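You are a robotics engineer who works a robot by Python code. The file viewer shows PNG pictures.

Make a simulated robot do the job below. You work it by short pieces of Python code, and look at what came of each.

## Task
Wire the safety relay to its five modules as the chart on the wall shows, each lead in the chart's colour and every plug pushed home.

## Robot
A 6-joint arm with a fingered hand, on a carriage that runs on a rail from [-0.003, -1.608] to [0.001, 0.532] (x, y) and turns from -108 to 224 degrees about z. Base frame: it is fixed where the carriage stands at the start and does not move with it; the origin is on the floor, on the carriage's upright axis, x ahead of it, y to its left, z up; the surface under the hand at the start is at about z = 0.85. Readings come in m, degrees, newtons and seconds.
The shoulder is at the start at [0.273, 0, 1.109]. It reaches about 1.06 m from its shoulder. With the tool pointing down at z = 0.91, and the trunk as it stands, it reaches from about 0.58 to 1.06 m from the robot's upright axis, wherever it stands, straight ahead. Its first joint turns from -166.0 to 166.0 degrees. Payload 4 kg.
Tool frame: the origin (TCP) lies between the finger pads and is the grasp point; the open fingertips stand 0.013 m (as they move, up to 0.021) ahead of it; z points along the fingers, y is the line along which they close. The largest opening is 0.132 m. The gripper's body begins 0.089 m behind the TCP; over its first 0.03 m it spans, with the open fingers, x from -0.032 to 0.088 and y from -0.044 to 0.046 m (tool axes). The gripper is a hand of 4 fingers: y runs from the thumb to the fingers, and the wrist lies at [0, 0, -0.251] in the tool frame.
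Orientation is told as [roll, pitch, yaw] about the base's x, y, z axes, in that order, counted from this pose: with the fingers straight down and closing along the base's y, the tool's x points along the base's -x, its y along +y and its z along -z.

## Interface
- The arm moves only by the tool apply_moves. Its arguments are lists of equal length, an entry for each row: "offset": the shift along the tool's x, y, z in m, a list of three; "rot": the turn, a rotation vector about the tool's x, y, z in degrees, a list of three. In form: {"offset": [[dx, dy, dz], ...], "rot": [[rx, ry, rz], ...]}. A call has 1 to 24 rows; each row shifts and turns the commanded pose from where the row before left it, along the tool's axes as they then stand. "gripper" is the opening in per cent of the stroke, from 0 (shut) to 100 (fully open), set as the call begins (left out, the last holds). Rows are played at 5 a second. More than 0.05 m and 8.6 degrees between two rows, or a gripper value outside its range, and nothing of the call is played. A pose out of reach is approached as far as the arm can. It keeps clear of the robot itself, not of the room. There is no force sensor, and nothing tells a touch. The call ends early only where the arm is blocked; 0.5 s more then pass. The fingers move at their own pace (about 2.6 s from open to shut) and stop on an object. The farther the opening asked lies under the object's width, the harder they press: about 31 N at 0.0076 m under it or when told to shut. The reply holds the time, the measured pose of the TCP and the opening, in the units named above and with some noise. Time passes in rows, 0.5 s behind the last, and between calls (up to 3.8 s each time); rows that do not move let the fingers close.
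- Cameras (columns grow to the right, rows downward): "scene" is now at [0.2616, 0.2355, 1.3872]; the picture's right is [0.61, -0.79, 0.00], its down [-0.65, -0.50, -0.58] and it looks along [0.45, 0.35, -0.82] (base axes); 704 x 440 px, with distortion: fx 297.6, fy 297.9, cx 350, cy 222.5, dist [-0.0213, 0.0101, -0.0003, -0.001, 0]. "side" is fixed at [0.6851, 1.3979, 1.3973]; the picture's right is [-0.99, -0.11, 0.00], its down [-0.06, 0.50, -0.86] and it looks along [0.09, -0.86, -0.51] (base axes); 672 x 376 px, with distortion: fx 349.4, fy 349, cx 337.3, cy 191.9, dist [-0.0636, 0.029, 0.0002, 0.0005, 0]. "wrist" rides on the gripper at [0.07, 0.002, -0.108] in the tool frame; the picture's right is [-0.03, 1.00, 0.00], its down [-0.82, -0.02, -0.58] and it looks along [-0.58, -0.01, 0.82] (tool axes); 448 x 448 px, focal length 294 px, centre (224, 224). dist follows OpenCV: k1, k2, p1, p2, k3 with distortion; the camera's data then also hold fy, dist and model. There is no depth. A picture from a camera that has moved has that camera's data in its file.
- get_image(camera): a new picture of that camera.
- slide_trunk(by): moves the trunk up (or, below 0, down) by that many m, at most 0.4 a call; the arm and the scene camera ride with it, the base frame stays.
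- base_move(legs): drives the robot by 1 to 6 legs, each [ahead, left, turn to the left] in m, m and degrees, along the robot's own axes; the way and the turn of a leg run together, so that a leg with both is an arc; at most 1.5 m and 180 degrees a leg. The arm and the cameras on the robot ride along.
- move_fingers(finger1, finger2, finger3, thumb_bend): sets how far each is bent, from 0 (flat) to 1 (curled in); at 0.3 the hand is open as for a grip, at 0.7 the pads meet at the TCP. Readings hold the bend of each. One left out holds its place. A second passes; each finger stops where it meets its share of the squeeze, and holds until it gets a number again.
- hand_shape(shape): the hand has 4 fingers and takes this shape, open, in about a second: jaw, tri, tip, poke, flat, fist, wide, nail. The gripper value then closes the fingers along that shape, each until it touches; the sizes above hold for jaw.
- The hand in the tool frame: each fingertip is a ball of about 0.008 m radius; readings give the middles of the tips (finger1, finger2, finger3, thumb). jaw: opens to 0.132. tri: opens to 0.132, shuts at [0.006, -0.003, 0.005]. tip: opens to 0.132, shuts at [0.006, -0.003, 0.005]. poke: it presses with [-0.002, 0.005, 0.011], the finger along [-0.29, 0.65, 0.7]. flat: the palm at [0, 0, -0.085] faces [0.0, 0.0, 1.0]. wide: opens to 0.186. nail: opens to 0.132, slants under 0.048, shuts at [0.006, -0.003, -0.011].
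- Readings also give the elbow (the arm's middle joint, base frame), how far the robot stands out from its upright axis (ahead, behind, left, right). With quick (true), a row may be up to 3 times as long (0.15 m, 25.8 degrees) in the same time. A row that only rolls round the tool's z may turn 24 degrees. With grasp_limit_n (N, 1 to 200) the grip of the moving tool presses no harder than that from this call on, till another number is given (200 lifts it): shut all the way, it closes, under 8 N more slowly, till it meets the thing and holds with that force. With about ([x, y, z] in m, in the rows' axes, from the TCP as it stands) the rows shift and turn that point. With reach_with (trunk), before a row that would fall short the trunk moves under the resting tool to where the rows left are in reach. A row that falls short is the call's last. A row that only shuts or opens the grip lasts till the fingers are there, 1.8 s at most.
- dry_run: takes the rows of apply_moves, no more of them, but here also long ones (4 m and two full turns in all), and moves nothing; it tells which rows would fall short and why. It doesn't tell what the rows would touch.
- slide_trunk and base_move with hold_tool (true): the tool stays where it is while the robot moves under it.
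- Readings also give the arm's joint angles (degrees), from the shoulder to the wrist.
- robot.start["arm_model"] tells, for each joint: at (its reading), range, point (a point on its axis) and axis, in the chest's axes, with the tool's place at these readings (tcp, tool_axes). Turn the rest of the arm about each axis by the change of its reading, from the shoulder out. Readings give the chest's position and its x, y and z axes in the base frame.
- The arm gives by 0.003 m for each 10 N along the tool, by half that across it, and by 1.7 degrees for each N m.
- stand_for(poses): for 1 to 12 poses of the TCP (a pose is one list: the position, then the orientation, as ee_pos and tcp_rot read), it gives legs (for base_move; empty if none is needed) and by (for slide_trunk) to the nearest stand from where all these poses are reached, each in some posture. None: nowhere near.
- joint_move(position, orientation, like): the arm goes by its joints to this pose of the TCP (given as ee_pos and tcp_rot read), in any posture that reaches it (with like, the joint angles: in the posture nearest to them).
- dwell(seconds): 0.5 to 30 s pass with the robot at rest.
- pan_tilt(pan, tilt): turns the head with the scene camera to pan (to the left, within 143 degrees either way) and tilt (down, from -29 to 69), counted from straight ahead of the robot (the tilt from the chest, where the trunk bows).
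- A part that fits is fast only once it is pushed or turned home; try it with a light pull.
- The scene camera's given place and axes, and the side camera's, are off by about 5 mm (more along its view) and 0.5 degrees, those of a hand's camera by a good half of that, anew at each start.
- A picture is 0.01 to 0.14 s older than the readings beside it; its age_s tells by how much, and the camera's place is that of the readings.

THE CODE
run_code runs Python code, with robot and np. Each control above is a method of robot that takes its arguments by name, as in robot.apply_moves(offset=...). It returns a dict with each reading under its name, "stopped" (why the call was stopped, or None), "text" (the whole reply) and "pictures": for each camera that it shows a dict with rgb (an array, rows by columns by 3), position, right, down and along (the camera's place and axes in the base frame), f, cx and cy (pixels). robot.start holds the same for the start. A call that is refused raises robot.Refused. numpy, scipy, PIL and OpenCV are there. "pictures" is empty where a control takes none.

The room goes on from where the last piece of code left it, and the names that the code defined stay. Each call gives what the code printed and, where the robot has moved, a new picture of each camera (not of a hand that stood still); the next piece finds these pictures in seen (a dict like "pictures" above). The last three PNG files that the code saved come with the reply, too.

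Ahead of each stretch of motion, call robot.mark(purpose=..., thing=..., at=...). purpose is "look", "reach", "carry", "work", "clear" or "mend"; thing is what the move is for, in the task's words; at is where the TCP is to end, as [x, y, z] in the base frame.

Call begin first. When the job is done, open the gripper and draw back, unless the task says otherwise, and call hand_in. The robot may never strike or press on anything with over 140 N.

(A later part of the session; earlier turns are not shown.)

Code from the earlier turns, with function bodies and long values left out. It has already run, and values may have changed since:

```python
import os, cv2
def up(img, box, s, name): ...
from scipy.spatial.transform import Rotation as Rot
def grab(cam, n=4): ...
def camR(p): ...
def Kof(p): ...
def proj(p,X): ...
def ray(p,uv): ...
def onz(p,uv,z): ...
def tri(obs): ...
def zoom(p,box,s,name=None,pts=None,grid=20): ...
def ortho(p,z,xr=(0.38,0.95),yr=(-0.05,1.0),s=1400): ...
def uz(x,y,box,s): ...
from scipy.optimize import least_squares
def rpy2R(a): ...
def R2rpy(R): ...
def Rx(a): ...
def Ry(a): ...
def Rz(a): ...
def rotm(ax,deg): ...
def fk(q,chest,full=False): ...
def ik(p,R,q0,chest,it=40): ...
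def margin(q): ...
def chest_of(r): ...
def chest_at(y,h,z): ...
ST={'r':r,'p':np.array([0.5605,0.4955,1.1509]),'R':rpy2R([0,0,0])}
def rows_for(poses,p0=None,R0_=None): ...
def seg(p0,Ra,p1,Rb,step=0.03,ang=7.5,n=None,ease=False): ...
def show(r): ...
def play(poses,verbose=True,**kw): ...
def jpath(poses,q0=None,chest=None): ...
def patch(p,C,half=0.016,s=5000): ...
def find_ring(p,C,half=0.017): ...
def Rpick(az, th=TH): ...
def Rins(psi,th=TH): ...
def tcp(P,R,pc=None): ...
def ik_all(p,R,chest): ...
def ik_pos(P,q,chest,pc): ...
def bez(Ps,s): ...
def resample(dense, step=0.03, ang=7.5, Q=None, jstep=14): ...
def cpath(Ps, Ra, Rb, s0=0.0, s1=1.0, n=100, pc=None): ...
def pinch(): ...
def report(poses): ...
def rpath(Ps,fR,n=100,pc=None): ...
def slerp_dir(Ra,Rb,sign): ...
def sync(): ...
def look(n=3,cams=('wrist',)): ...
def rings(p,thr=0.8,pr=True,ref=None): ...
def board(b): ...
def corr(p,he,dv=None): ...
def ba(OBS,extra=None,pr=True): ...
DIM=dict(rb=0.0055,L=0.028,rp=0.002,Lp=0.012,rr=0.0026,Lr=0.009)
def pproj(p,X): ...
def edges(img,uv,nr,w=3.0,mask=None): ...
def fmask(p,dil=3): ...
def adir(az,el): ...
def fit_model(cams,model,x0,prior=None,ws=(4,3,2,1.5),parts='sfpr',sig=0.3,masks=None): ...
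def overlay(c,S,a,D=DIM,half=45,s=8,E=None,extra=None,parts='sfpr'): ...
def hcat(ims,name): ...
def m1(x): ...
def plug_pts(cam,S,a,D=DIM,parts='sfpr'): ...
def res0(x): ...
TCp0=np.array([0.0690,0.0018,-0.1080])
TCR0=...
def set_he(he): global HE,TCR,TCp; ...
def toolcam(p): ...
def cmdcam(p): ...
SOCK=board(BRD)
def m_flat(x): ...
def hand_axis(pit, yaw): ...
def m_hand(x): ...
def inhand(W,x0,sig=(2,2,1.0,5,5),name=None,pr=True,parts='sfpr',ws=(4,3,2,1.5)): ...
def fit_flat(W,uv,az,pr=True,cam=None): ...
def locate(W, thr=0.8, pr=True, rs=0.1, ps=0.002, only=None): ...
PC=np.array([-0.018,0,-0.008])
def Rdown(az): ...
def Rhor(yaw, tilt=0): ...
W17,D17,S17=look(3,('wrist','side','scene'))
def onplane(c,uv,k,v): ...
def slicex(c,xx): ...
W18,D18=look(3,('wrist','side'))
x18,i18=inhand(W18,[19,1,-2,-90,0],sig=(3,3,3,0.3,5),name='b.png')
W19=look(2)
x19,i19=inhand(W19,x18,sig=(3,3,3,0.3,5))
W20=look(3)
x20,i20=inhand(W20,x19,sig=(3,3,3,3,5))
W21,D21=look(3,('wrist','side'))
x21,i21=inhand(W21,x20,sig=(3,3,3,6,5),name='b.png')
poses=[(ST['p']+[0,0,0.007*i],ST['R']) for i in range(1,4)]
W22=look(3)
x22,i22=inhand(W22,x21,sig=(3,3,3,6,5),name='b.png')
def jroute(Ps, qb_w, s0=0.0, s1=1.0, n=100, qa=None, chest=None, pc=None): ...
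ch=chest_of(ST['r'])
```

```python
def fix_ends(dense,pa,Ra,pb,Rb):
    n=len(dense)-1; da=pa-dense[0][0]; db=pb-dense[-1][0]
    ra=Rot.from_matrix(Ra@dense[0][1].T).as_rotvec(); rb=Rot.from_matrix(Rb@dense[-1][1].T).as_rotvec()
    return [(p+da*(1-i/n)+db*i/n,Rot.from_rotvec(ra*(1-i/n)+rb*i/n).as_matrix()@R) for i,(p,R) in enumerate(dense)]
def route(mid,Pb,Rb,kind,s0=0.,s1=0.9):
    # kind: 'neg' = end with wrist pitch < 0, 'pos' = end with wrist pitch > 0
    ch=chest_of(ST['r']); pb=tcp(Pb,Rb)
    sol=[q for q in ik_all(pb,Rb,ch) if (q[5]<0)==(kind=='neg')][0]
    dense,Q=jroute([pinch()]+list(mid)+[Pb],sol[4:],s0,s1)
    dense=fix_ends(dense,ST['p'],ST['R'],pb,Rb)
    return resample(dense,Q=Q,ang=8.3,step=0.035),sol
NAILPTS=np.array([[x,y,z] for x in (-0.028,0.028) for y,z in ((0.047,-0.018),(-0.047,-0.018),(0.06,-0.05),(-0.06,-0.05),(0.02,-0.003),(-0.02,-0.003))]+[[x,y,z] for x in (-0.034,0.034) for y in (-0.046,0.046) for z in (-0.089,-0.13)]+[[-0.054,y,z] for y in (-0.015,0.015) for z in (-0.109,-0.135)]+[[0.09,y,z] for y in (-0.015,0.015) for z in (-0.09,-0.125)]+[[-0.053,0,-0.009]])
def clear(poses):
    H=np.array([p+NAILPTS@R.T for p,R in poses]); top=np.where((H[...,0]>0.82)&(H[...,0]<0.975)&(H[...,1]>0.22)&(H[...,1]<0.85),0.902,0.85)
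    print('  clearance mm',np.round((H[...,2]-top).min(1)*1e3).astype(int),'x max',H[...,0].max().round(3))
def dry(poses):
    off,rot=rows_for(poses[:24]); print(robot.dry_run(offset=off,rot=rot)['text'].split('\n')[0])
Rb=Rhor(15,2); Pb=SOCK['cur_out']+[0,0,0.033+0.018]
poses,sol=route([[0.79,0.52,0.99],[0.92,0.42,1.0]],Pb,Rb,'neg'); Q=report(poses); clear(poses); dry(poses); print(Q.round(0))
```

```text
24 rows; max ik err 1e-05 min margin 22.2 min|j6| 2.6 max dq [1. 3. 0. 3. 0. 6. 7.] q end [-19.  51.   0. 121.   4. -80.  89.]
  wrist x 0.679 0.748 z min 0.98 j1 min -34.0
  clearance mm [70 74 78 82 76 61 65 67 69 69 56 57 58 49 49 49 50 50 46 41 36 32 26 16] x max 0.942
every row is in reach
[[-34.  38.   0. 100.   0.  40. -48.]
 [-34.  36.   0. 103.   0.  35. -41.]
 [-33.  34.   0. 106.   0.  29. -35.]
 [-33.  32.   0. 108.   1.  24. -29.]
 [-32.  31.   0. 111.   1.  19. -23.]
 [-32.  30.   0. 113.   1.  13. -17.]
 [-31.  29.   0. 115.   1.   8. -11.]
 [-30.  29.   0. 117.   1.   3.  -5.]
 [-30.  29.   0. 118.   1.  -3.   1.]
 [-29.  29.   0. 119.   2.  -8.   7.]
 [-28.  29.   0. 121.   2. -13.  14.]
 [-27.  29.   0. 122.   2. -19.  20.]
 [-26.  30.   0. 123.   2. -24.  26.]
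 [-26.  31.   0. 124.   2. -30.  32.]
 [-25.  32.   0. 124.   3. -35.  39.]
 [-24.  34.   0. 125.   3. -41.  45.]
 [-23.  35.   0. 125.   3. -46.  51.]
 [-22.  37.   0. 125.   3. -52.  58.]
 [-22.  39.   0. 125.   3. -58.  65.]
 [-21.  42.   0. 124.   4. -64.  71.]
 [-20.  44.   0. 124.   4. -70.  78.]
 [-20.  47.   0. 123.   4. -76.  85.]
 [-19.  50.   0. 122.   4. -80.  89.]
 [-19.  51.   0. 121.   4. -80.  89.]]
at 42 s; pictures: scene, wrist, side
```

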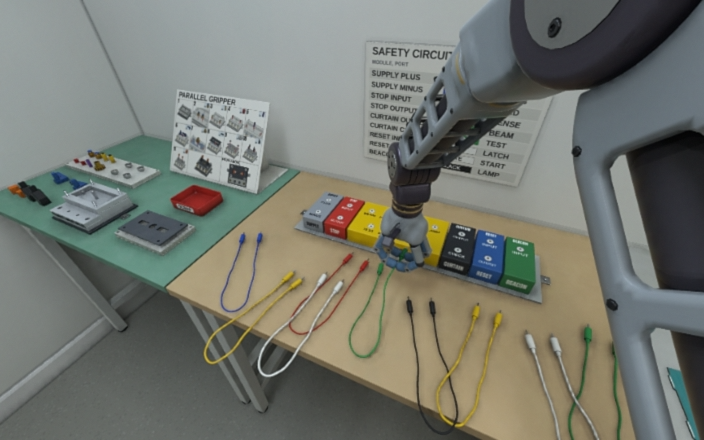

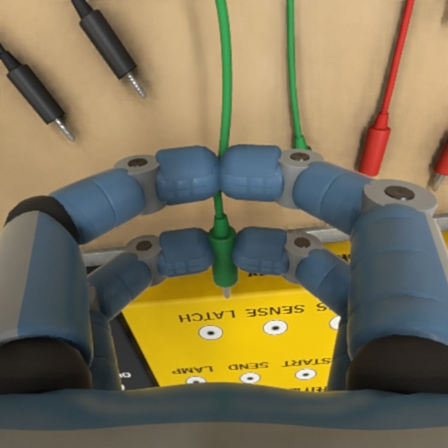

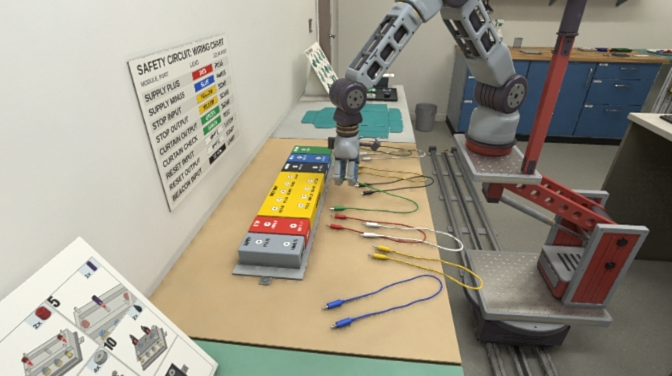

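```python
robot.mark(purpose='carry', thing='green lead, first plug, to CURTAIN OUTPUT', at=poses[-1][0].tolist())
r=play(poses)
W23,D23,S23=look(3,('wrist','side','scene')); c,d,o=locate(W23,rs=0.15)
x23,i23=inhand(W23,x22,sig=(2,2,2,8,5))
hcat([i23,zoom(W23,(130,220,330,400),4)],'b.png')
zoom(D23,(260,90,450,240),7,'a.png')
```

```text
t 47.3 stopped None pos [0.9385 0.4126 0.9701] err mm [-0.5  0.4 -0.8] rot err [ 0.1  -0.18  0.3 ] w 0.0016 bend [0.76, 0.74, 0.73, 0.87]
   tips [[0.0186, 0.0051, -0.0107], [-0.0176, 0.0099, -0.0122], [-0.0177, -0.0106, -0.0118], [0.0184, -0.0072, -0.0122]] q [-18.6, 51.0, 0.0, 121.0, 3.8, -80.1, 89.5] chest [0.2728, 0.2015, 1.1095]
view 42 ['cur_out'] shift [-0.08 -0.11 -0.08 -0.    0.    0.  ] rms 0.0 pinch [0.9306 0.4099 0.9531]
in hand g,y,h,pitch,yaw [ 17.57  -0.1   -3.21 -87.54   1.58] sd [0.94 0.1  0.91 0.46 0.23] rms 0.45 tip [-49.67   0.77  -9.85]
at 47 s; pictures: scene, wrist, side, b.png, a.png
```

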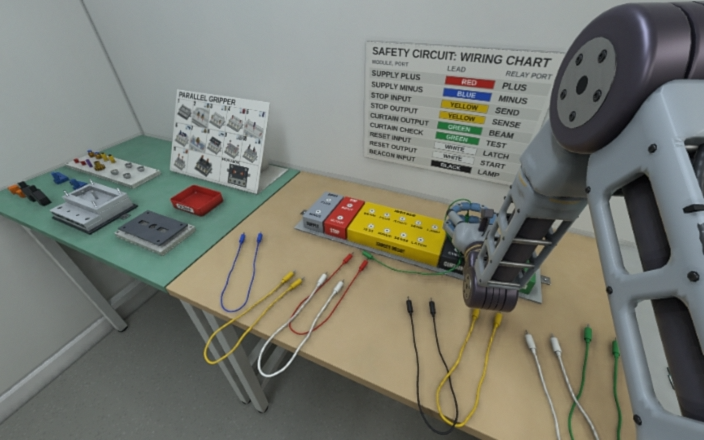

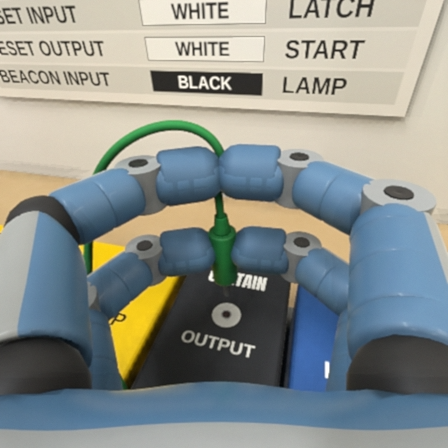

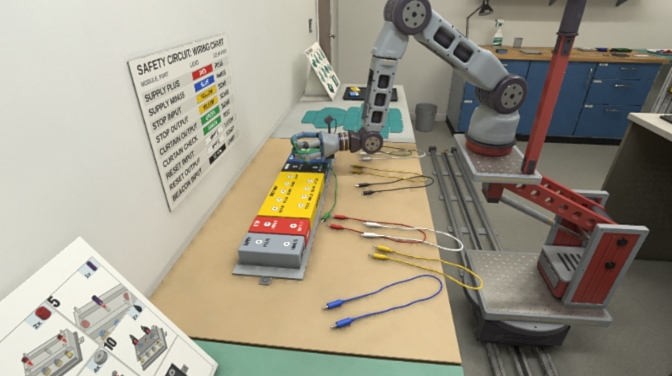

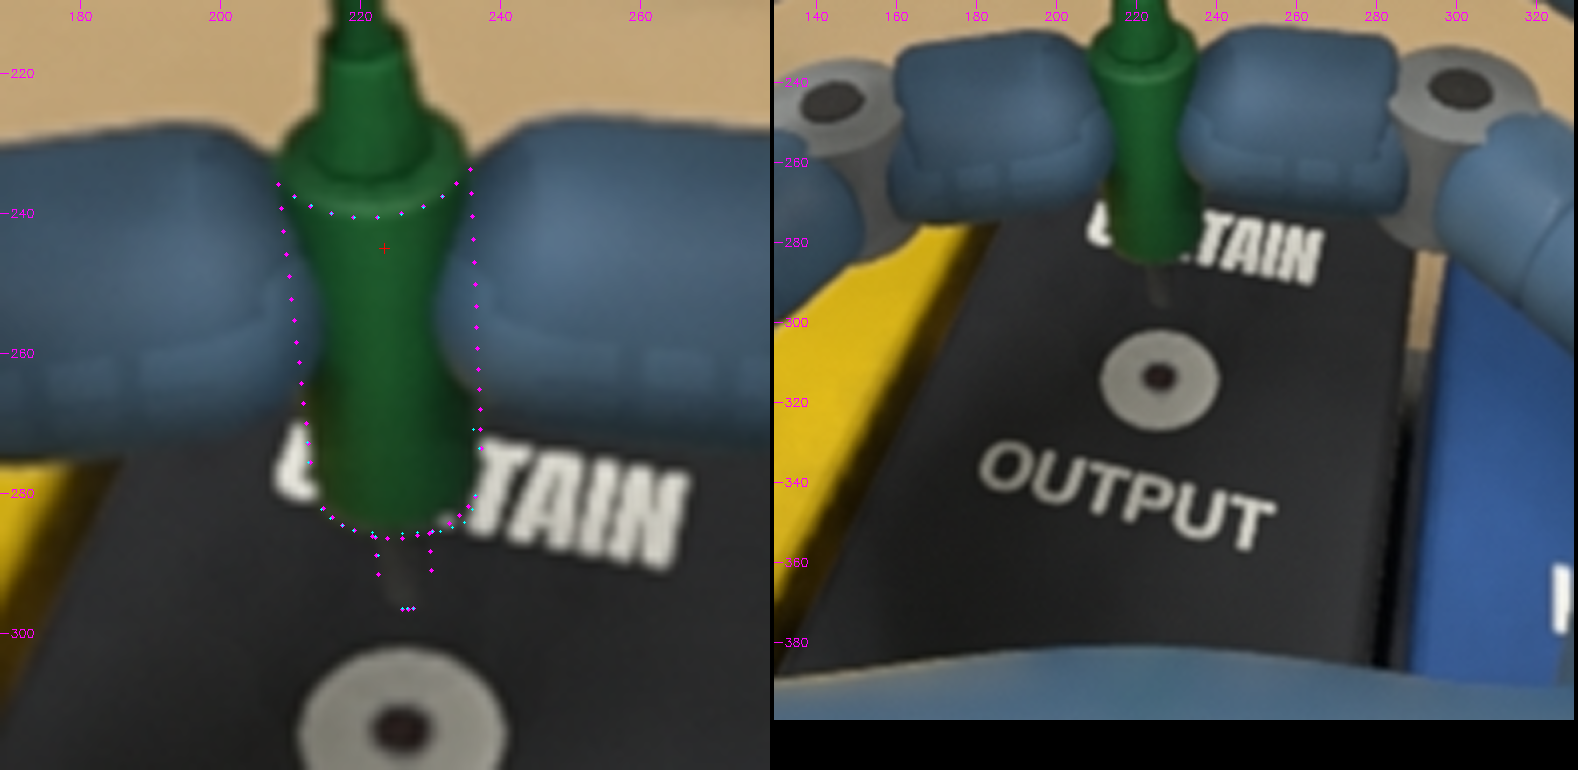

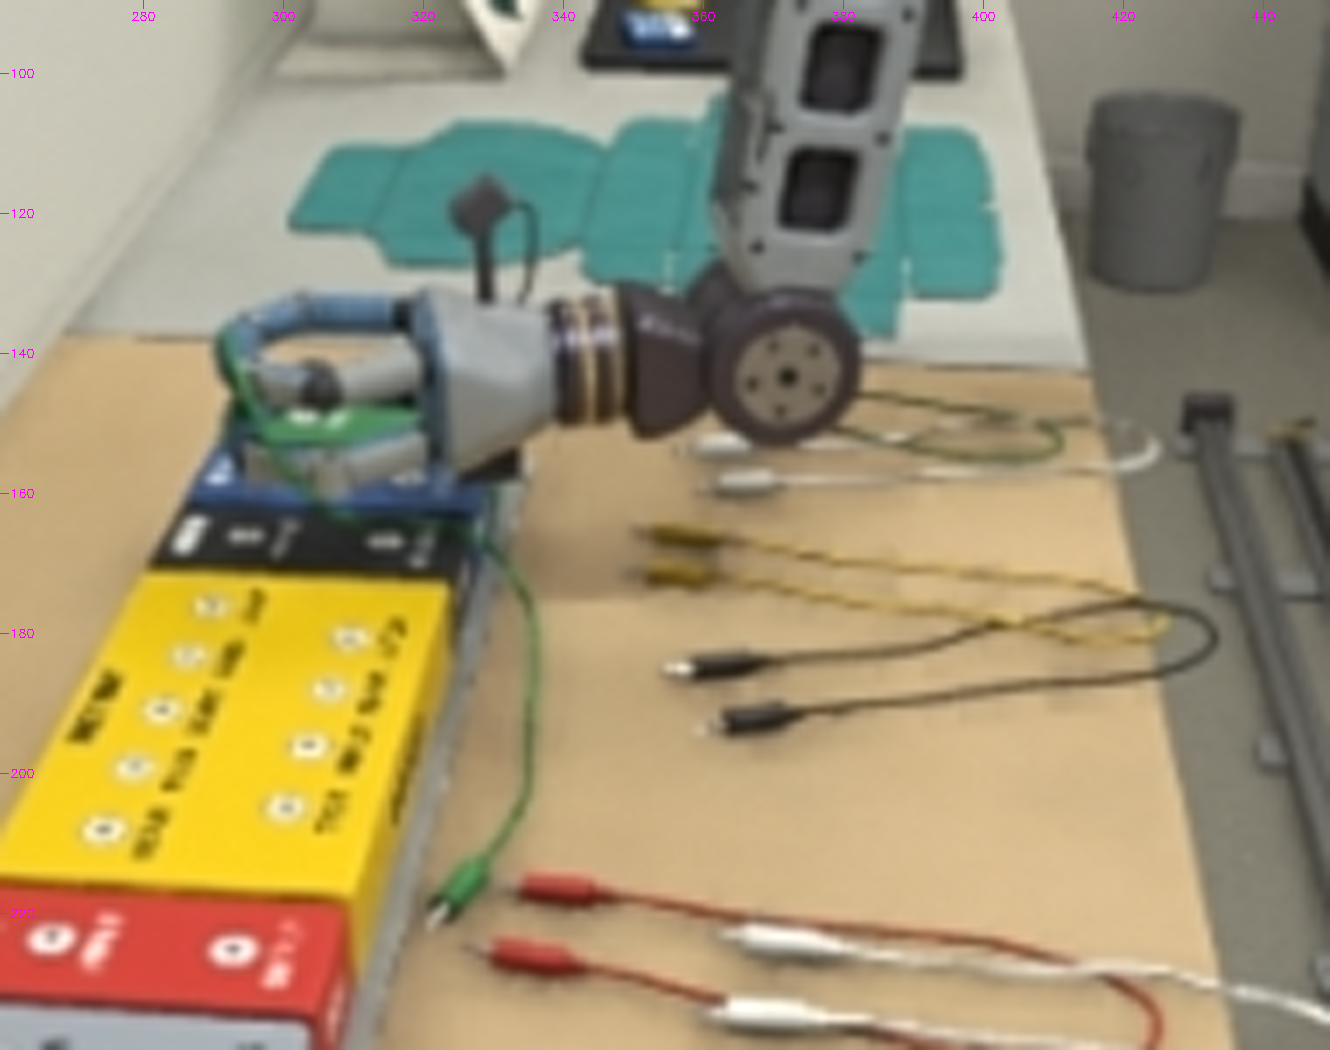

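```python
def ring_fit(W,name,pr=True,top=True):
    # socket in the commanded frame from the ring's outline (plane height free), and from the hole
    c=cmdcam(W); f=find_ring(c,SOCK[name]); C0=f['ring'] if f else SOCK[name]
    th=np.radians(np.arange(0,360,10)); U=np.c_[np.cos(th),np.sin(th),0*th]; x=np.r_[C0*1e3]
    for w in (3,2,1.5):
        uv=pproj(c,x*1e-3+RR_*U); t=pproj(c,x*1e-3+RR_*1.01*U)-uv; tt=np.roll(uv,-1,0)-np.roll(uv,1,0); nr=np.c_[-tt[:,1],tt[:,0]]; nr/=np.linalg.norm(nr,axis=1,keepdims=True)
        e,ok,st=edges(c['rgb'],uv,nr,w); ok&=st>0.4*np.median(st)
        s=least_squares(lambda y:np.r_[(((pproj(c,y*1e-3+RR_*U)-e)*nr).sum(1)/0.15)[ok],(y[2]-SOCK[name][2]*1e3)/1.0],x,loss='soft_l1'); x=s.x
    uvc=pproj(c,x[None]*1e-3)[0]; Xp=onz(c,uvc,SOCK[name][2])[0]
    if pr: print('ring',name,'free',x.round(2),'on plane',(Xp*1e3).round(2),'hole',None if f is None else (f['X']*1e3).round(2),'rms',round(0.15*np.sqrt(np.mean(s.fun**2)),2))
    return x*1e-3,Xp,uvc
RR_=0.008
Xf,Xp,uvc=ring_fit(W23,'cur_out')
def tip_of(x): S,a=m_hand(x); return S+a*DIM['Lp'],a
xh=np.array([18.6,-0.1,-1.7,-89,1.6]); tipT,aT=tip_of(xh); print(tipT, pproj(toolcam(W23),tipT[None]), 'axis in base',ST['R']@aT)
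# turn the hand so that the plug is upright sideways, keep 2 degrees of tilt
def upright(R,aT,keep=1.5):
    a=R@aT; z=R[:,2].copy(); z[2]=0; z/=np.linalg.norm(z); want=np.array([0,0,-1.])-z*np.tan(np.radians(keep)); want/=np.linalg.norm(want)
    v=np.cross(a,want); return Rot.from_rotvec(v/np.linalg.norm(v)*np.arcsin(np.linalg.norm(v))).as_matrix()@R
Rn=upright(ST['R'],aT); tgt=np.r_[Xp[:2],Xp[2]+0.003]
tip0=ST['p']+ST['R']@tipT
poses=resample(cpath([tip0,np.r_[tgt[:2],tip0[2]-0.005],tgt],ST['R'],Rn,0,0.7,pc=tipT),step=0.007); report(poses); clear(poses)
robot.mark(purpose='carry', thing='green lead, first plug, to CURTAIN OUTPUT', at=poses[-1][0].tolist())
r=play(poses)
W24,D24=look(3,('wrist','side'))
Xf,Xp,uvc=ring_fit(W24,'cur_out'); x24,i24=inhand(W24,xh,sig=(2,2,0.7,3,5))
c=cmdcam(W24); tipW=ST['p']+ST['R']@tipT
hcat([i24,zoom(W24,(195,265,260,335),11,pts=pproj(c,np.array([tipW,np.r_[tipW[:2],Xp[2]],Xp])))],'b.png')
zoom(D24,(270,120,370,190),12,'a.png')
```

```text
ring cur_out free [929.79 409.82 903.46] on plane [930.64 410.08 902.22] hole [930.84 410.13 902.22] rms 0.07
[-0.0506  0.0008 -0.0091] [[226.8333 295.8144]] axis in base [-0.0096 -0.0315 -0.9995]
4 rows; max ik err 1e-05 min margin 26.4 min|j6| 79.5 max dq [0. 1. 0. 0. 0. 1. 1.] q end [-19.  53.   0. 120.   4. -80.  91.]
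  wrist x 0.698 0.7 z min 0.966 j1 min -19.0
  clearance mm [14  8  3  1] x max 0.945
t 48.7 stopped None pos [0.9415 0.4108 0.9548] err mm [-0.2 -1.6 -0.6] rot err [-0.   -0.07 -0.39] w 0.0016 bend [0.76, 0.74, 0.73, 0.87]
   tips [[0.0186, 0.0051, -0.0107], [-0.0176, 0.0099, -0.0122], [-0.0177, -0.0106, -0.0118], [0.0184, -0.0072, -0.0122]] q [-18.6, 52.8, 0.0, 119.8, 4.2, -80.1, 91.1] chest [0.2728, 0.2015, 1.1095]
ring cur_out free [929.55 410.78 903.18] on plane [930.25 411.02 902.22] hole [930.63 411.22 902.22] rms 0.07
in hand g,y,h,pitch,yaw [ 19.08  -0.21  -1.73 -88.32   1.42] sd [0.59 0.09 0.59 0.35 0.26] rms 0.51 tip [-51.11   0.61  -8.76]
at 49 s; pictures: scene, wrist, side, b.png, a.png
```

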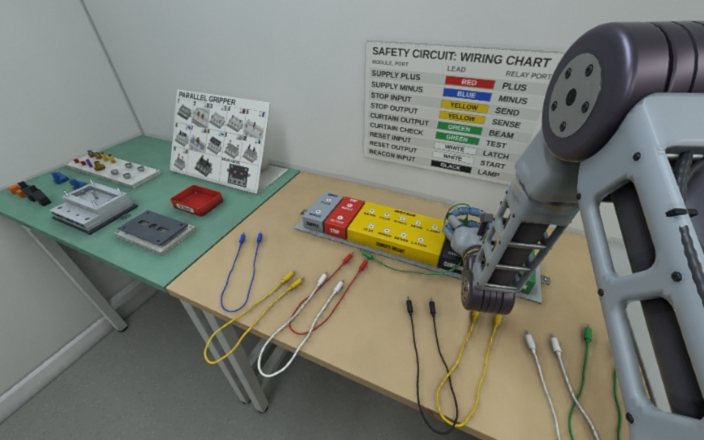

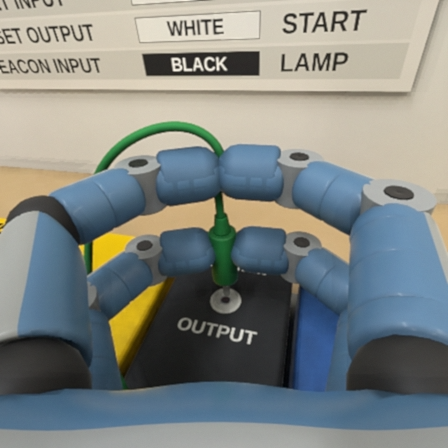

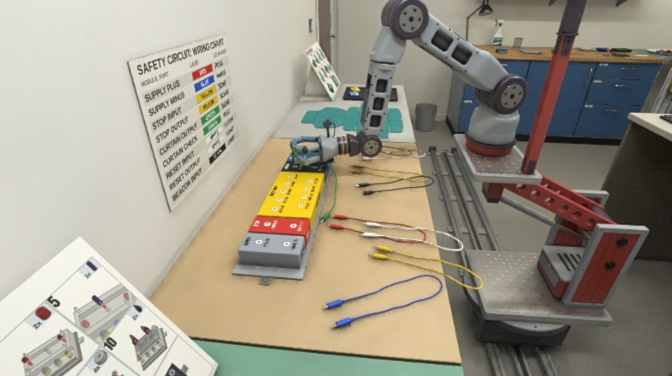

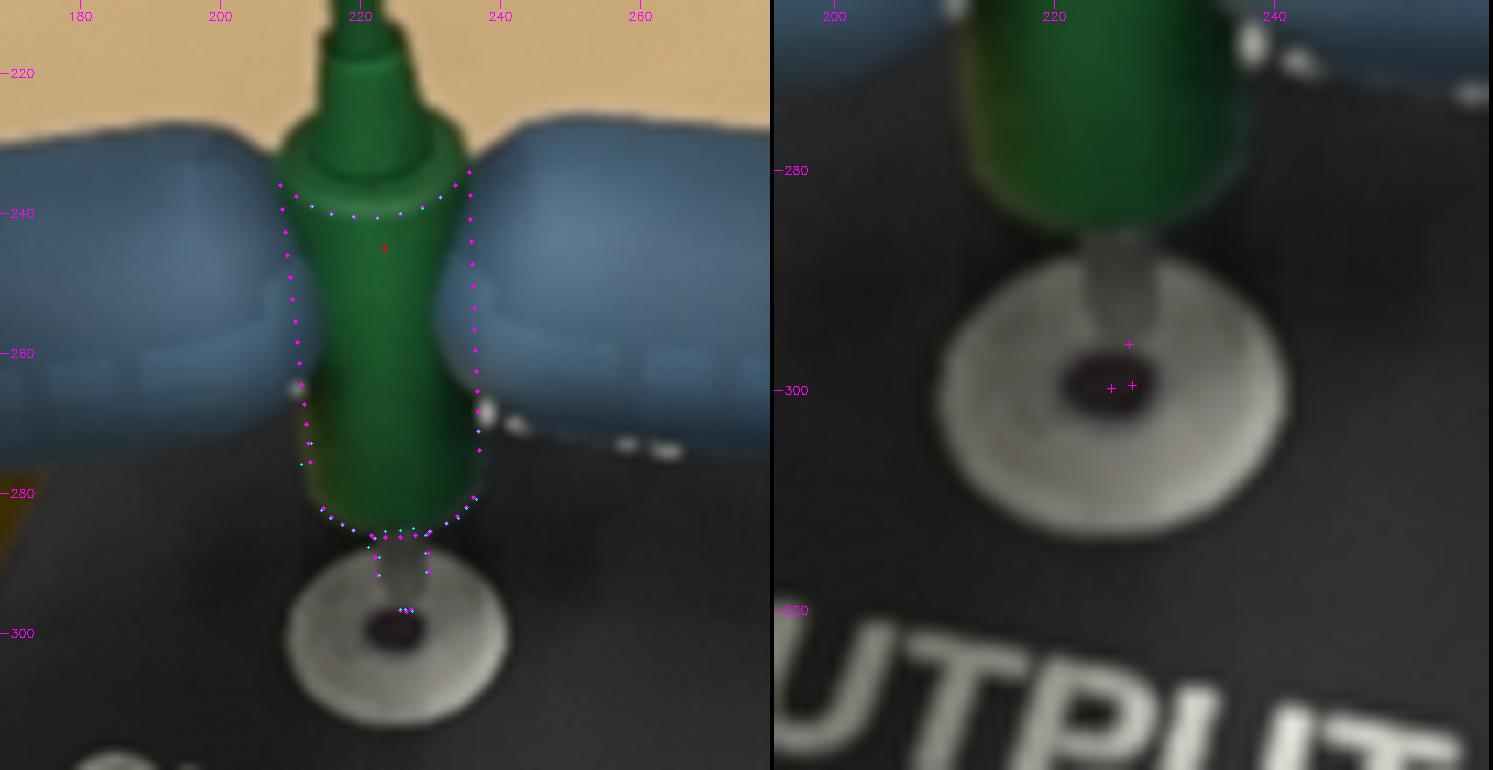

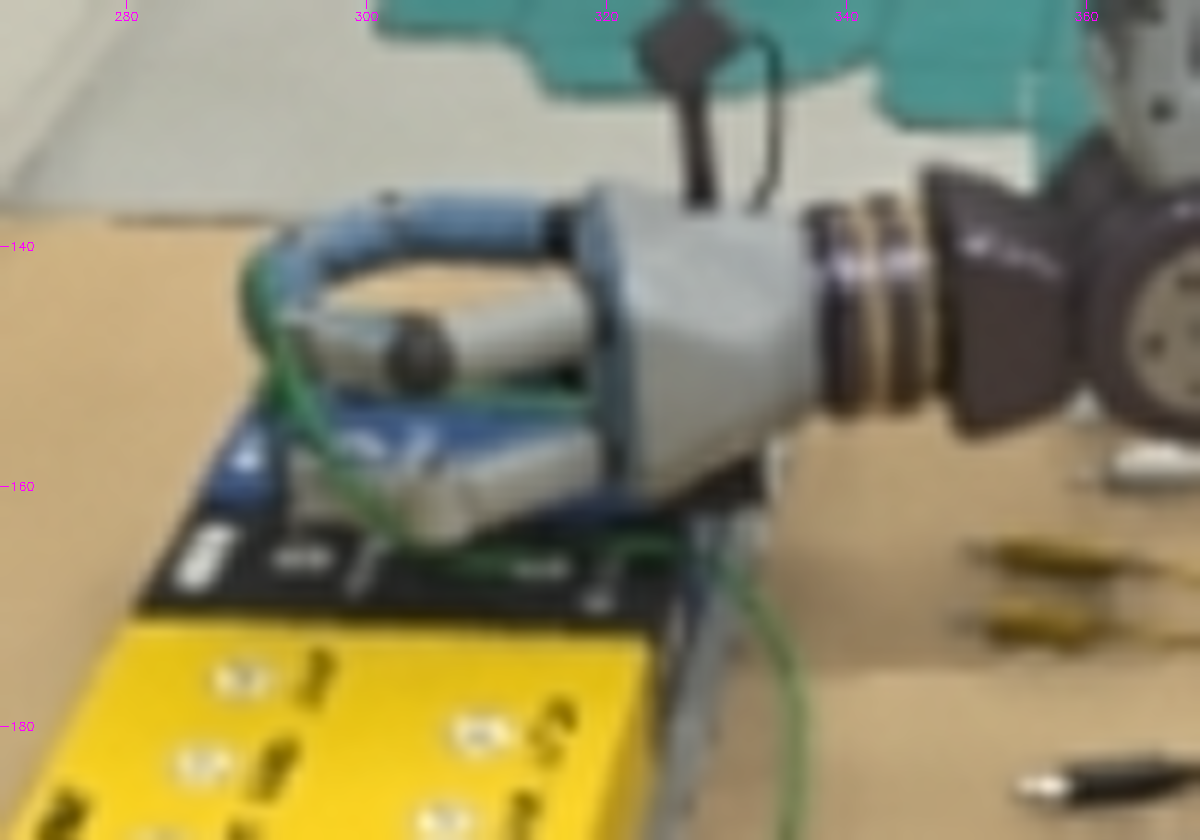

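```python
tipT,aT=tip_of(x24); tip0=ST['p']+ST['R']@tipT; print(tip0)
hole=np.array([0.9304,0.4111,Xp[2]])
d=hole-tip0; print(d*1e3)
p1=ST['p']+np.r_[d[:2],0]
poses=[(p1,ST['R']),(p1+[0,0,d[2]*0.5],ST['R'])]+[(p1+[0,0,d[2]-0.0017*i],ST['R']) for i in range(0,4)]
robot.mark(purpose='work', thing='green plug into CURTAIN OUTPUT', at=poses[-1][0].tolist())
r=play(poses)
W25=look(3)
Xf,Xp2,uvc=ring_fit(W25,'cur_out'); x25,i25=inhand(W25,x24,sig=(2,2,0.7,3,5),parts='sfr')
hcat([i25,zoom(W25,(195,255,260,325),11)],'b.png')
```

```text
[0.9309 0.4104 0.9047]
[-0.5287  0.7292 -2.4967]
t 50.4 stopped None pos [0.9408 0.4118 0.9475] err mm [-0.4 -1.4 -0.3] rot err [-0.    0.03 -0.29] w 0.0016 bend [0.76, 0.74, 0.73, 0.87]
   tips [[0.0186, 0.0051, -0.0107], [-0.0179, 0.0108, -0.0121], [-0.0177, -0.0106, -0.0118], [0.0184, -0.0072, -0.0122]] q [-18.9, 53.8, 0.0, 119.4, 4.5, -80.7, 91.1] chest [0.2728, 0.2015, 1.1096]
ring cur_out free [929.85 409.92 902.01] on plane [929.69 409.87 902.22] hole [934.8  410.75 902.22] rms 0.08
in hand g,y,h,pitch,yaw [ 18.24  -0.18  -2.06 -86.47   1.98] sd [0.81 0.11 0.75 0.5  0.37] rms 0.37 tip [-50.28   0.94  -8.07]
at 50 s; pictures: scene, wrist, side, b.png
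```

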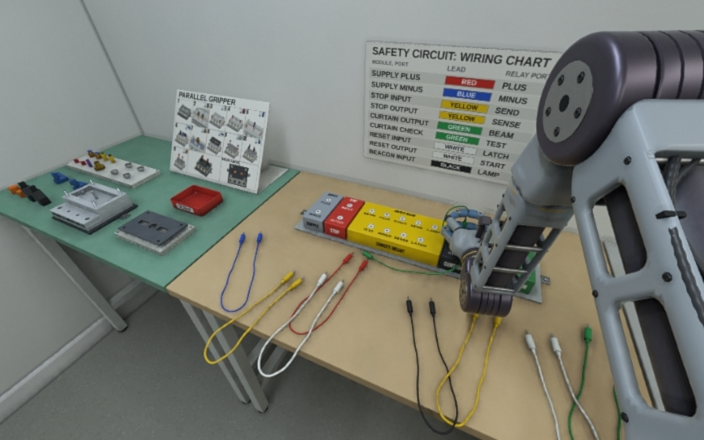

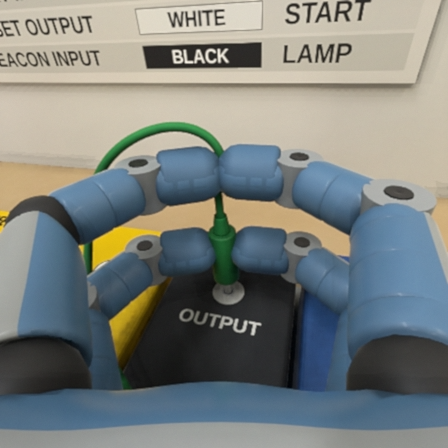

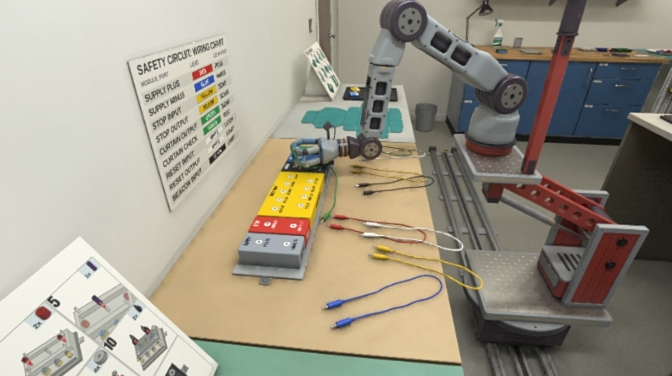

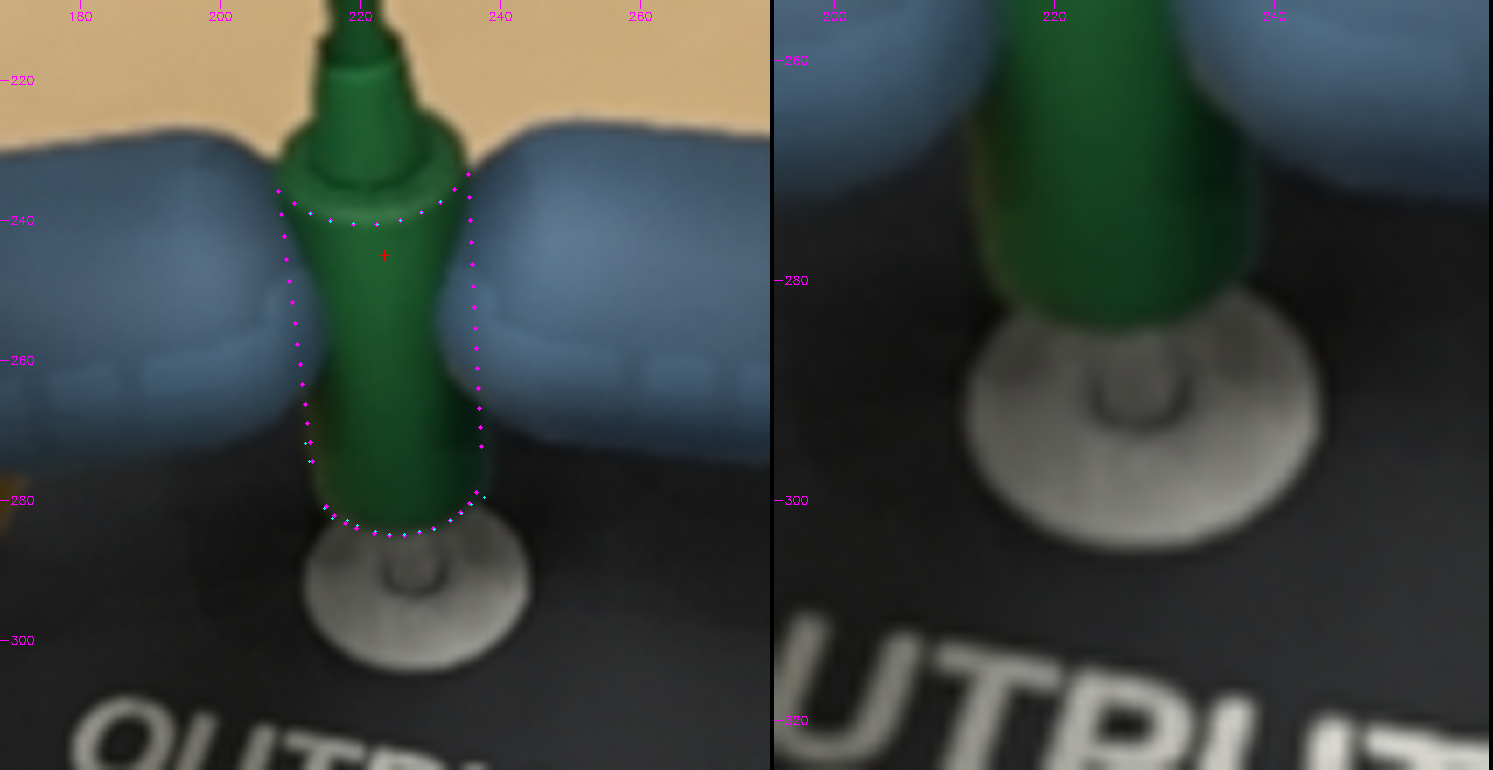

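```python
p1=ST['p'].copy()
poses=[(p1+[0,-0.0004*min(i,1),-0.0023*i],ST['R']) for i in range(1,6)]
robot.mark(purpose='work', thing='green plug into CURTAIN OUTPUT', at=poses[-1][0].tolist())
r=play(poses)
W26,D26=look(3,('wrist','side'))
x26,i26=inhand(W26,x25,sig=(3,2,0.7,3,5),parts='sfr'); Xf,Xp2,uvc=ring_fit(W26,'cur_out')
S_,a_=m_hand(x26); print('shoulder',ST['p']+ST['R']@S_)
hcat([i26,zoom(W26,(195,245,260,315),11)],'b.png')
zoom(D26,(270,120,370,190),12,'a.png')
```

```text
t 51.8 stopped None pos [0.9406 0.4123 0.9401] err mm [-0.6 -0.5  3.8] rot err [ 0.06 -0.2  -0.39] w 0.0016 bend [0.76, 0.74, 0.73, 0.87]
   tips [[0.0186, 0.0051, -0.0107], [-0.0176, 0.0096, -0.0122], [-0.0177, -0.0106, -0.0118], [0.0184, -0.0072, -0.0122]] q [-18.8, 54.9, 0.0, 118.9, 4.4, -81.5, 91.2] chest [0.2725, 0.2015, 1.1097]
in hand g,y,h,pitch,yaw [ 17.45  -0.21  -2.35 -86.56   1.8 ] sd [0.81 0.08 0.75 0.49 0.27] rms 0.21 tip [-49.52   0.78  -8.46]
ring cur_out free [929.67 409.89 897.71] on plane [925.93 408.68 902.22] hole [928.79 406.65 902.22] rms 0.16
shoulder [0.9306 0.4106 0.9012]
at 52 s; pictures: scene, wrist, side, b.png, a.png
```

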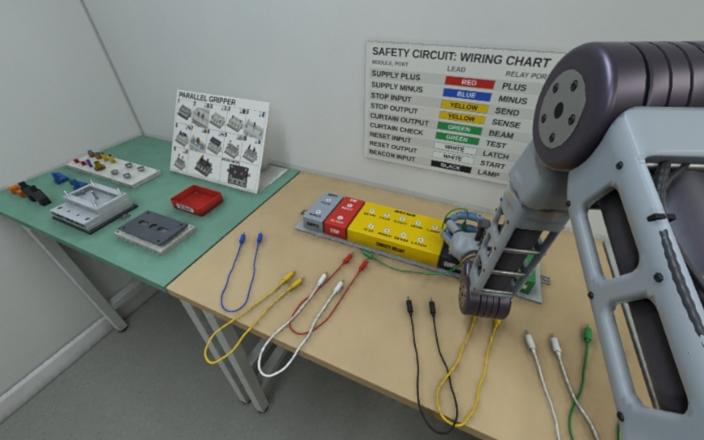

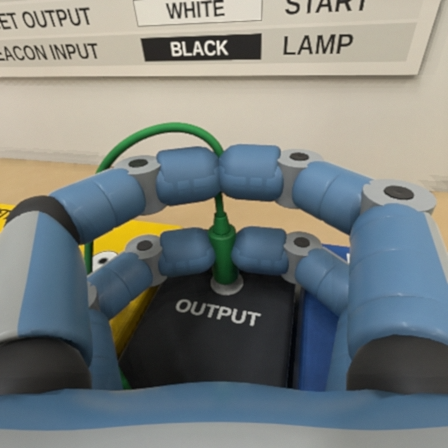

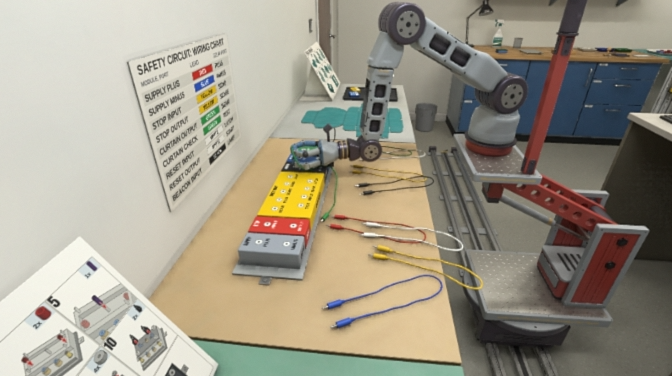

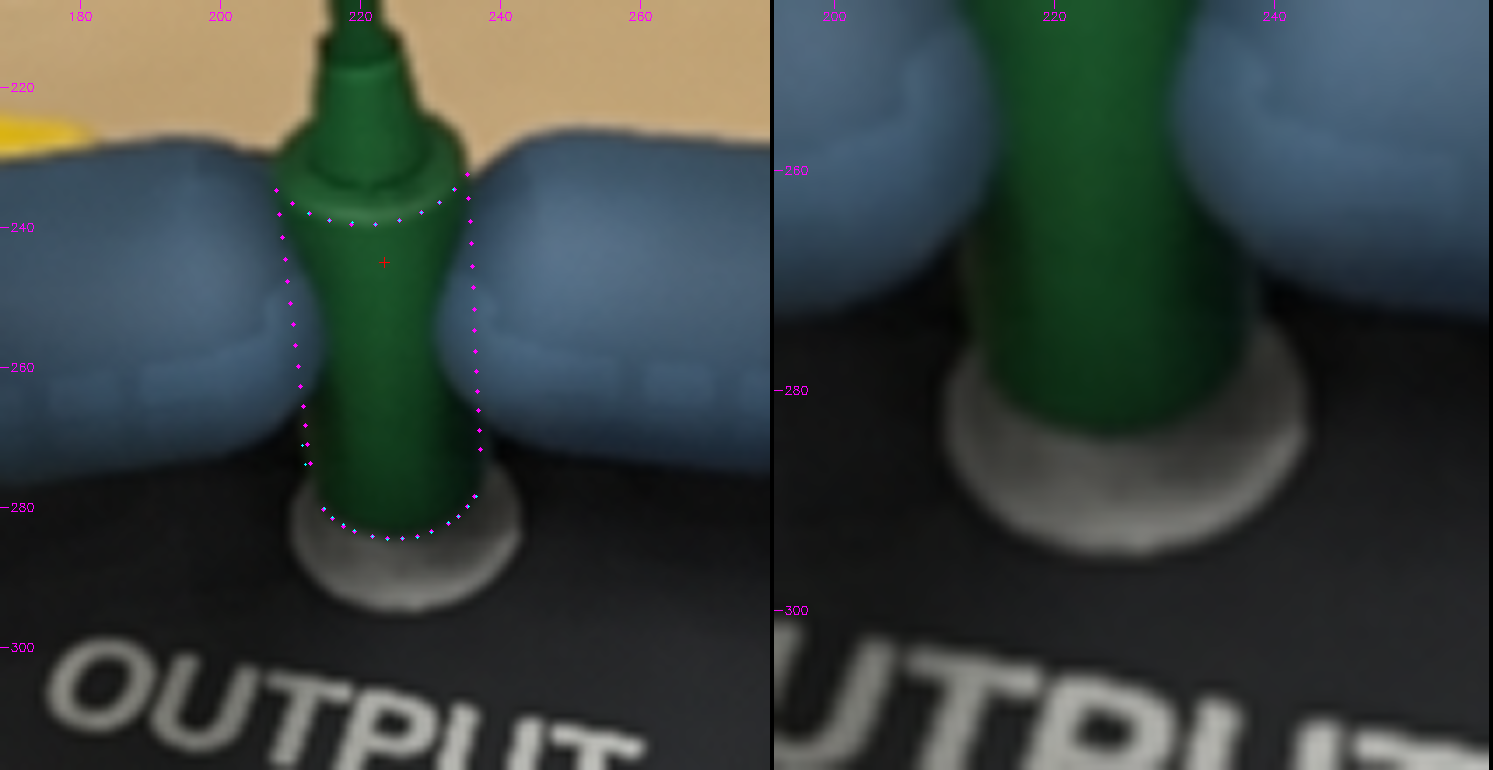

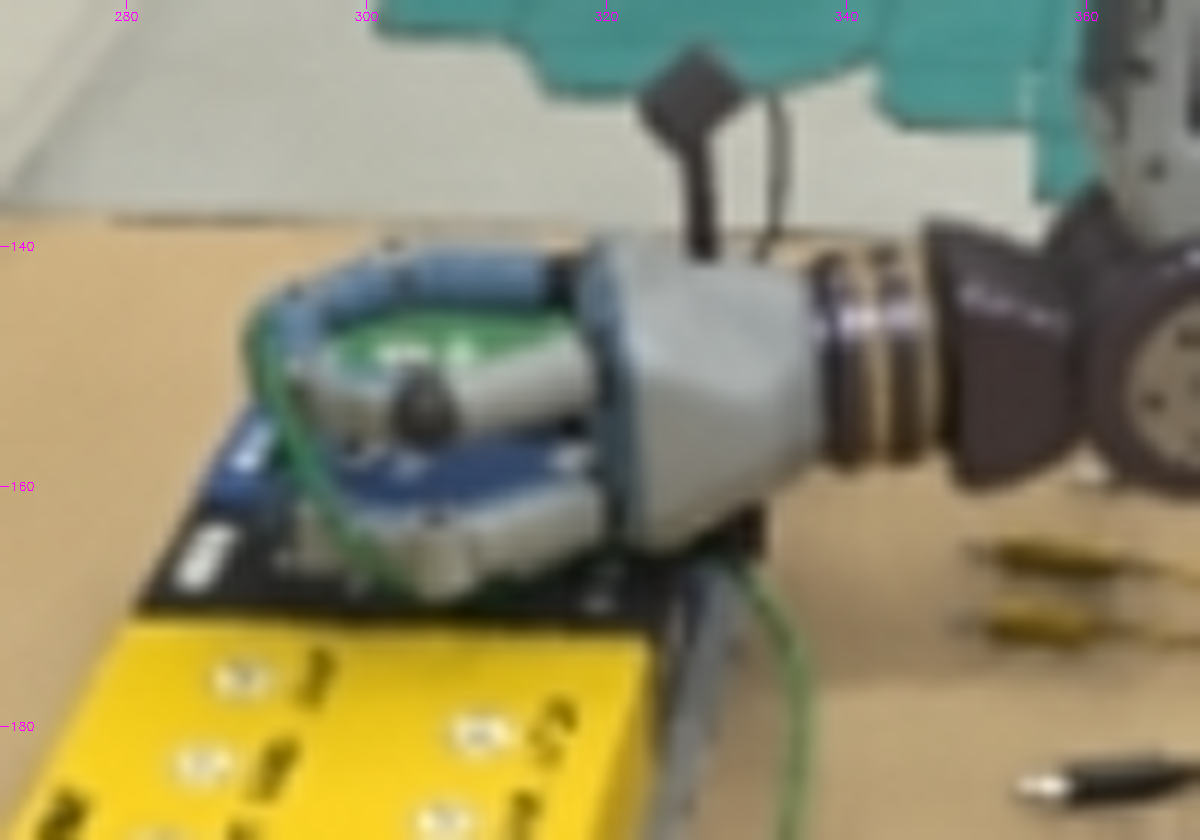

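```python
for W in (W17,W18,W19,W20,W21,W22,W23,W24,W25,W26):
    st=W['st']; pp,RR=fk(np.array(st['joint angles']),chest_of(st)); P,R=W['cmd']
    camdev=W['position']-(P+R@TCp0); rdev=np.degrees(Rot.from_matrix(camR(W)@(R@TCR0).T).as_rotvec())
    print(W['id'],'fk-cmd',((pp-P)*1e3).round(1),np.degrees(Rot.from_matrix(RR@R.T).as_rotvec()).round(2),'meas-cmd',((st['ee_pos']-P)*1e3).round(1),'cam dev',(camdev*1e3).round(1),rdev.round(2))
# far features give the hand's true pitch change
g=lambda W:cv2.cvtColor(W['rgb'],cv2.COLOR_RGB2GRAY)
def track(Wa,Wb,pts):
    p1,st,er=cv2.calcOpticalFlowPyrLK(g(Wa),g(Wb),np.float32(pts).reshape(-1,1,2),None,winSize=(21,21),maxLevel=2); return p1.reshape(-1,2)
for Wa,Wb in ((W24,W25),(W25,W26)):
    pa=np.array([[145,60],[255,65],[285,62],[335,60],[60,60]]) if Wa is W24 else np.array([[145,50],[255,55],[285,52],[335,50],[60,50]])
    pb=track(Wa,Wb,pa); ca,cb=cmdcam(Wa),cmdcam(Wb)
    Xw=onplane(ca,pa,0,1.125); print((pb-pproj(cb,Xw)).round(2).tolist())
```

```text
32 fk-cmd [-0.4 -1.1  0.2] [ 0.16  0.1  -0.41] meas-cmd [-0.4 -1.  -0.2] cam dev [0.6 0.  1. ] [ 0.2  -0.04 -0.35]
35 fk-cmd [ 0.6 -0.2  0.8] [ 0.2   0.01 -0.41] meas-cmd [-0.4 -0.7 -0.2] cam dev [0.3 0.1 0.6] [ 0.25  0.01 -0.4 ]
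37 fk-cmd [ 0.4 -0.2  1.4] [ 0.21  0.01 -0.41] meas-cmd [ 0.7 -0.   2.5] cam dev [ 1.  -0.7  2.1] [ 0.24  0.05 -0.34]
38 fk-cmd [ 0.5 -0.2  1.3] [ 0.2   0.01 -0.51] meas-cmd [0.9 0.2 2.5] cam dev [1.5 0.3 2.7] [ 0.29  0.08 -0.33]
39 fk-cmd [ 0.3 -1.4  0.2] [ 0.16  0.11 -0.49] meas-cmd [ 1.3 -1.8  0.5] cam dev [ 0.5 -1.2  0.5] [ 0.24  0.09 -0.28]
41 fk-cmd [-0.5 -0.7 -0.1] [ 0.17  0.12 -0.48] meas-cmd [ 0.1  0.3 -0.5] cam dev [1.8 1.1 2.1] [ 0.27 -0.01 -0.48]
42 fk-cmd [-1.  -1.  -0.8] [ 0.05 -0.08  0.1 ] meas-cmd [-0.5  0.4 -0.8] cam dev [ 0.1 -1.2  0.2] [-0.01 -0.12  0.09]
45 fk-cmd [-0.2 -1.8 -0.1] [ 0.03  0.03 -0.32] meas-cmd [-0.2 -1.6 -0.6] cam dev [ 0.6 -1.2  0.6] [-0.06  0.04 -0.35]
47 fk-cmd [-0.4 -0.4  0.3] [ 0.03  0.03 -0.33] meas-cmd [-0.4 -1.4 -0.3] cam dev [ 0.2 -0.1  2. ] [-0.16  0.06 -0.27]
48 fk-cmd [-0.1 -0.6  5.1] [ 0.12 -0.18 -0.34] meas-cmd [-0.6 -0.5  3.8] cam dev [1.7 0.7 5.5] [-0.09 -0.07 -0.4 ]
[[1.12, 1.37], [1.0, 2.02], [0.91, 1.72], [0.78, 1.95], [1.27, 1.38]]
[[1.24, 6.65], [-1.59, -61.27], [-0.38, 7.89], [-1.04, 7.6], [2.28, 6.3]]
at 52 s; pictures: none, as the robot has not moved
```

```python
def seat(W,pr=True):
    # gap between the shoulder's near rim and the ring's near rim, along the picture's column through the plug
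    g=W['rgb'].astype(np.float32); u0=226
    col=g[255:325,u0-2:u0+3].mean(1); d=np.linalg.norm(np.diff(col,axis=0),axis=1)
    pk=[i for i in range(1,len(d)-1) if d[i]>=d[i-1] and d[i]>d[i+1] and d[i]>9]
    out=[(round(255.5+i+0.5*(d[i-1]-d[i+1])/(d[i-1]-2*d[i]+d[i+1]),1),int(d[i])) for i in pk]
    if pr: print('edges down the plug column',out)
    return out
seat(W25);seat(W26)
p1=ST['p'].copy()
poses=[(p1,ST['R'])]+[(p1+[0,0,-0.001*i],ST['R']) for i in range(1,4)]
robot.mark(purpose='work', thing='green plug into CURTAIN OUTPUT', at=poses[-1][0].tolist())
r=play(poses,grasp_limit_n=28)
W27=look(3); seat(W27)
x27,i27=inhand(W27,x26,sig=(3,2,0.7,3,5),parts='sfr')
hcat([i27,zoom(W27,(195,245,260,315),11)],'b.png')
```

```text
edges down the plug column [(np.float32(284.7), 32), (np.float32(293.9), 32), (np.float32(301.7), 10), (np.float32(304.1), 75), (np.float32(316.0), 94), (np.float32(318.9), 87), (np.float32(322.0), 98)]
edges down the plug column [(np.float32(284.5), 37), (np.float32(290.7), 22), (np.float32(294.6), 74), (np.float32(306.8), 100), (np.float32(309.5), 81), (np.float32(312.5), 82), (np.float32(315.3), 102)]
t 52.8 stopped None pos [0.9414 0.4129 0.9366] err mm [0.2 0.1 3.3] rot err [ 0.06 -0.09 -0.39] w 0.0006 bend [0.76, 0.74, 0.74, 0.87]
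   tips [[0.0186, 0.0051, -0.0107], [-0.0182, 0.0112, -0.0121], [-0.0177, -0.0106, -0.0118], [0.0185, -0.006, -0.0119]] q [-18.8, 55.5, 0.0, 118.6, 4.3, -81.8, 91.2] chest [0.2726, 0.2015, 1.1096]
edges down the plug column [(np.float32(284.9), 60), (np.float32(289.0), 61), (np.float32(301.3), 107), (np.float32(304.1), 67), (np.float32(306.9), 70), (np.float32(309.7), 112)]
in hand g,y,h,pitch,yaw [ 17.82   0.26  -2.4  -86.34   1.05] sd [0.72 0.08 0.66 0.43 0.27] rms 0.1 tip [-49.9    0.85  -8.36]
at 53 s; pictures: scene, wrist, side, b.png
```

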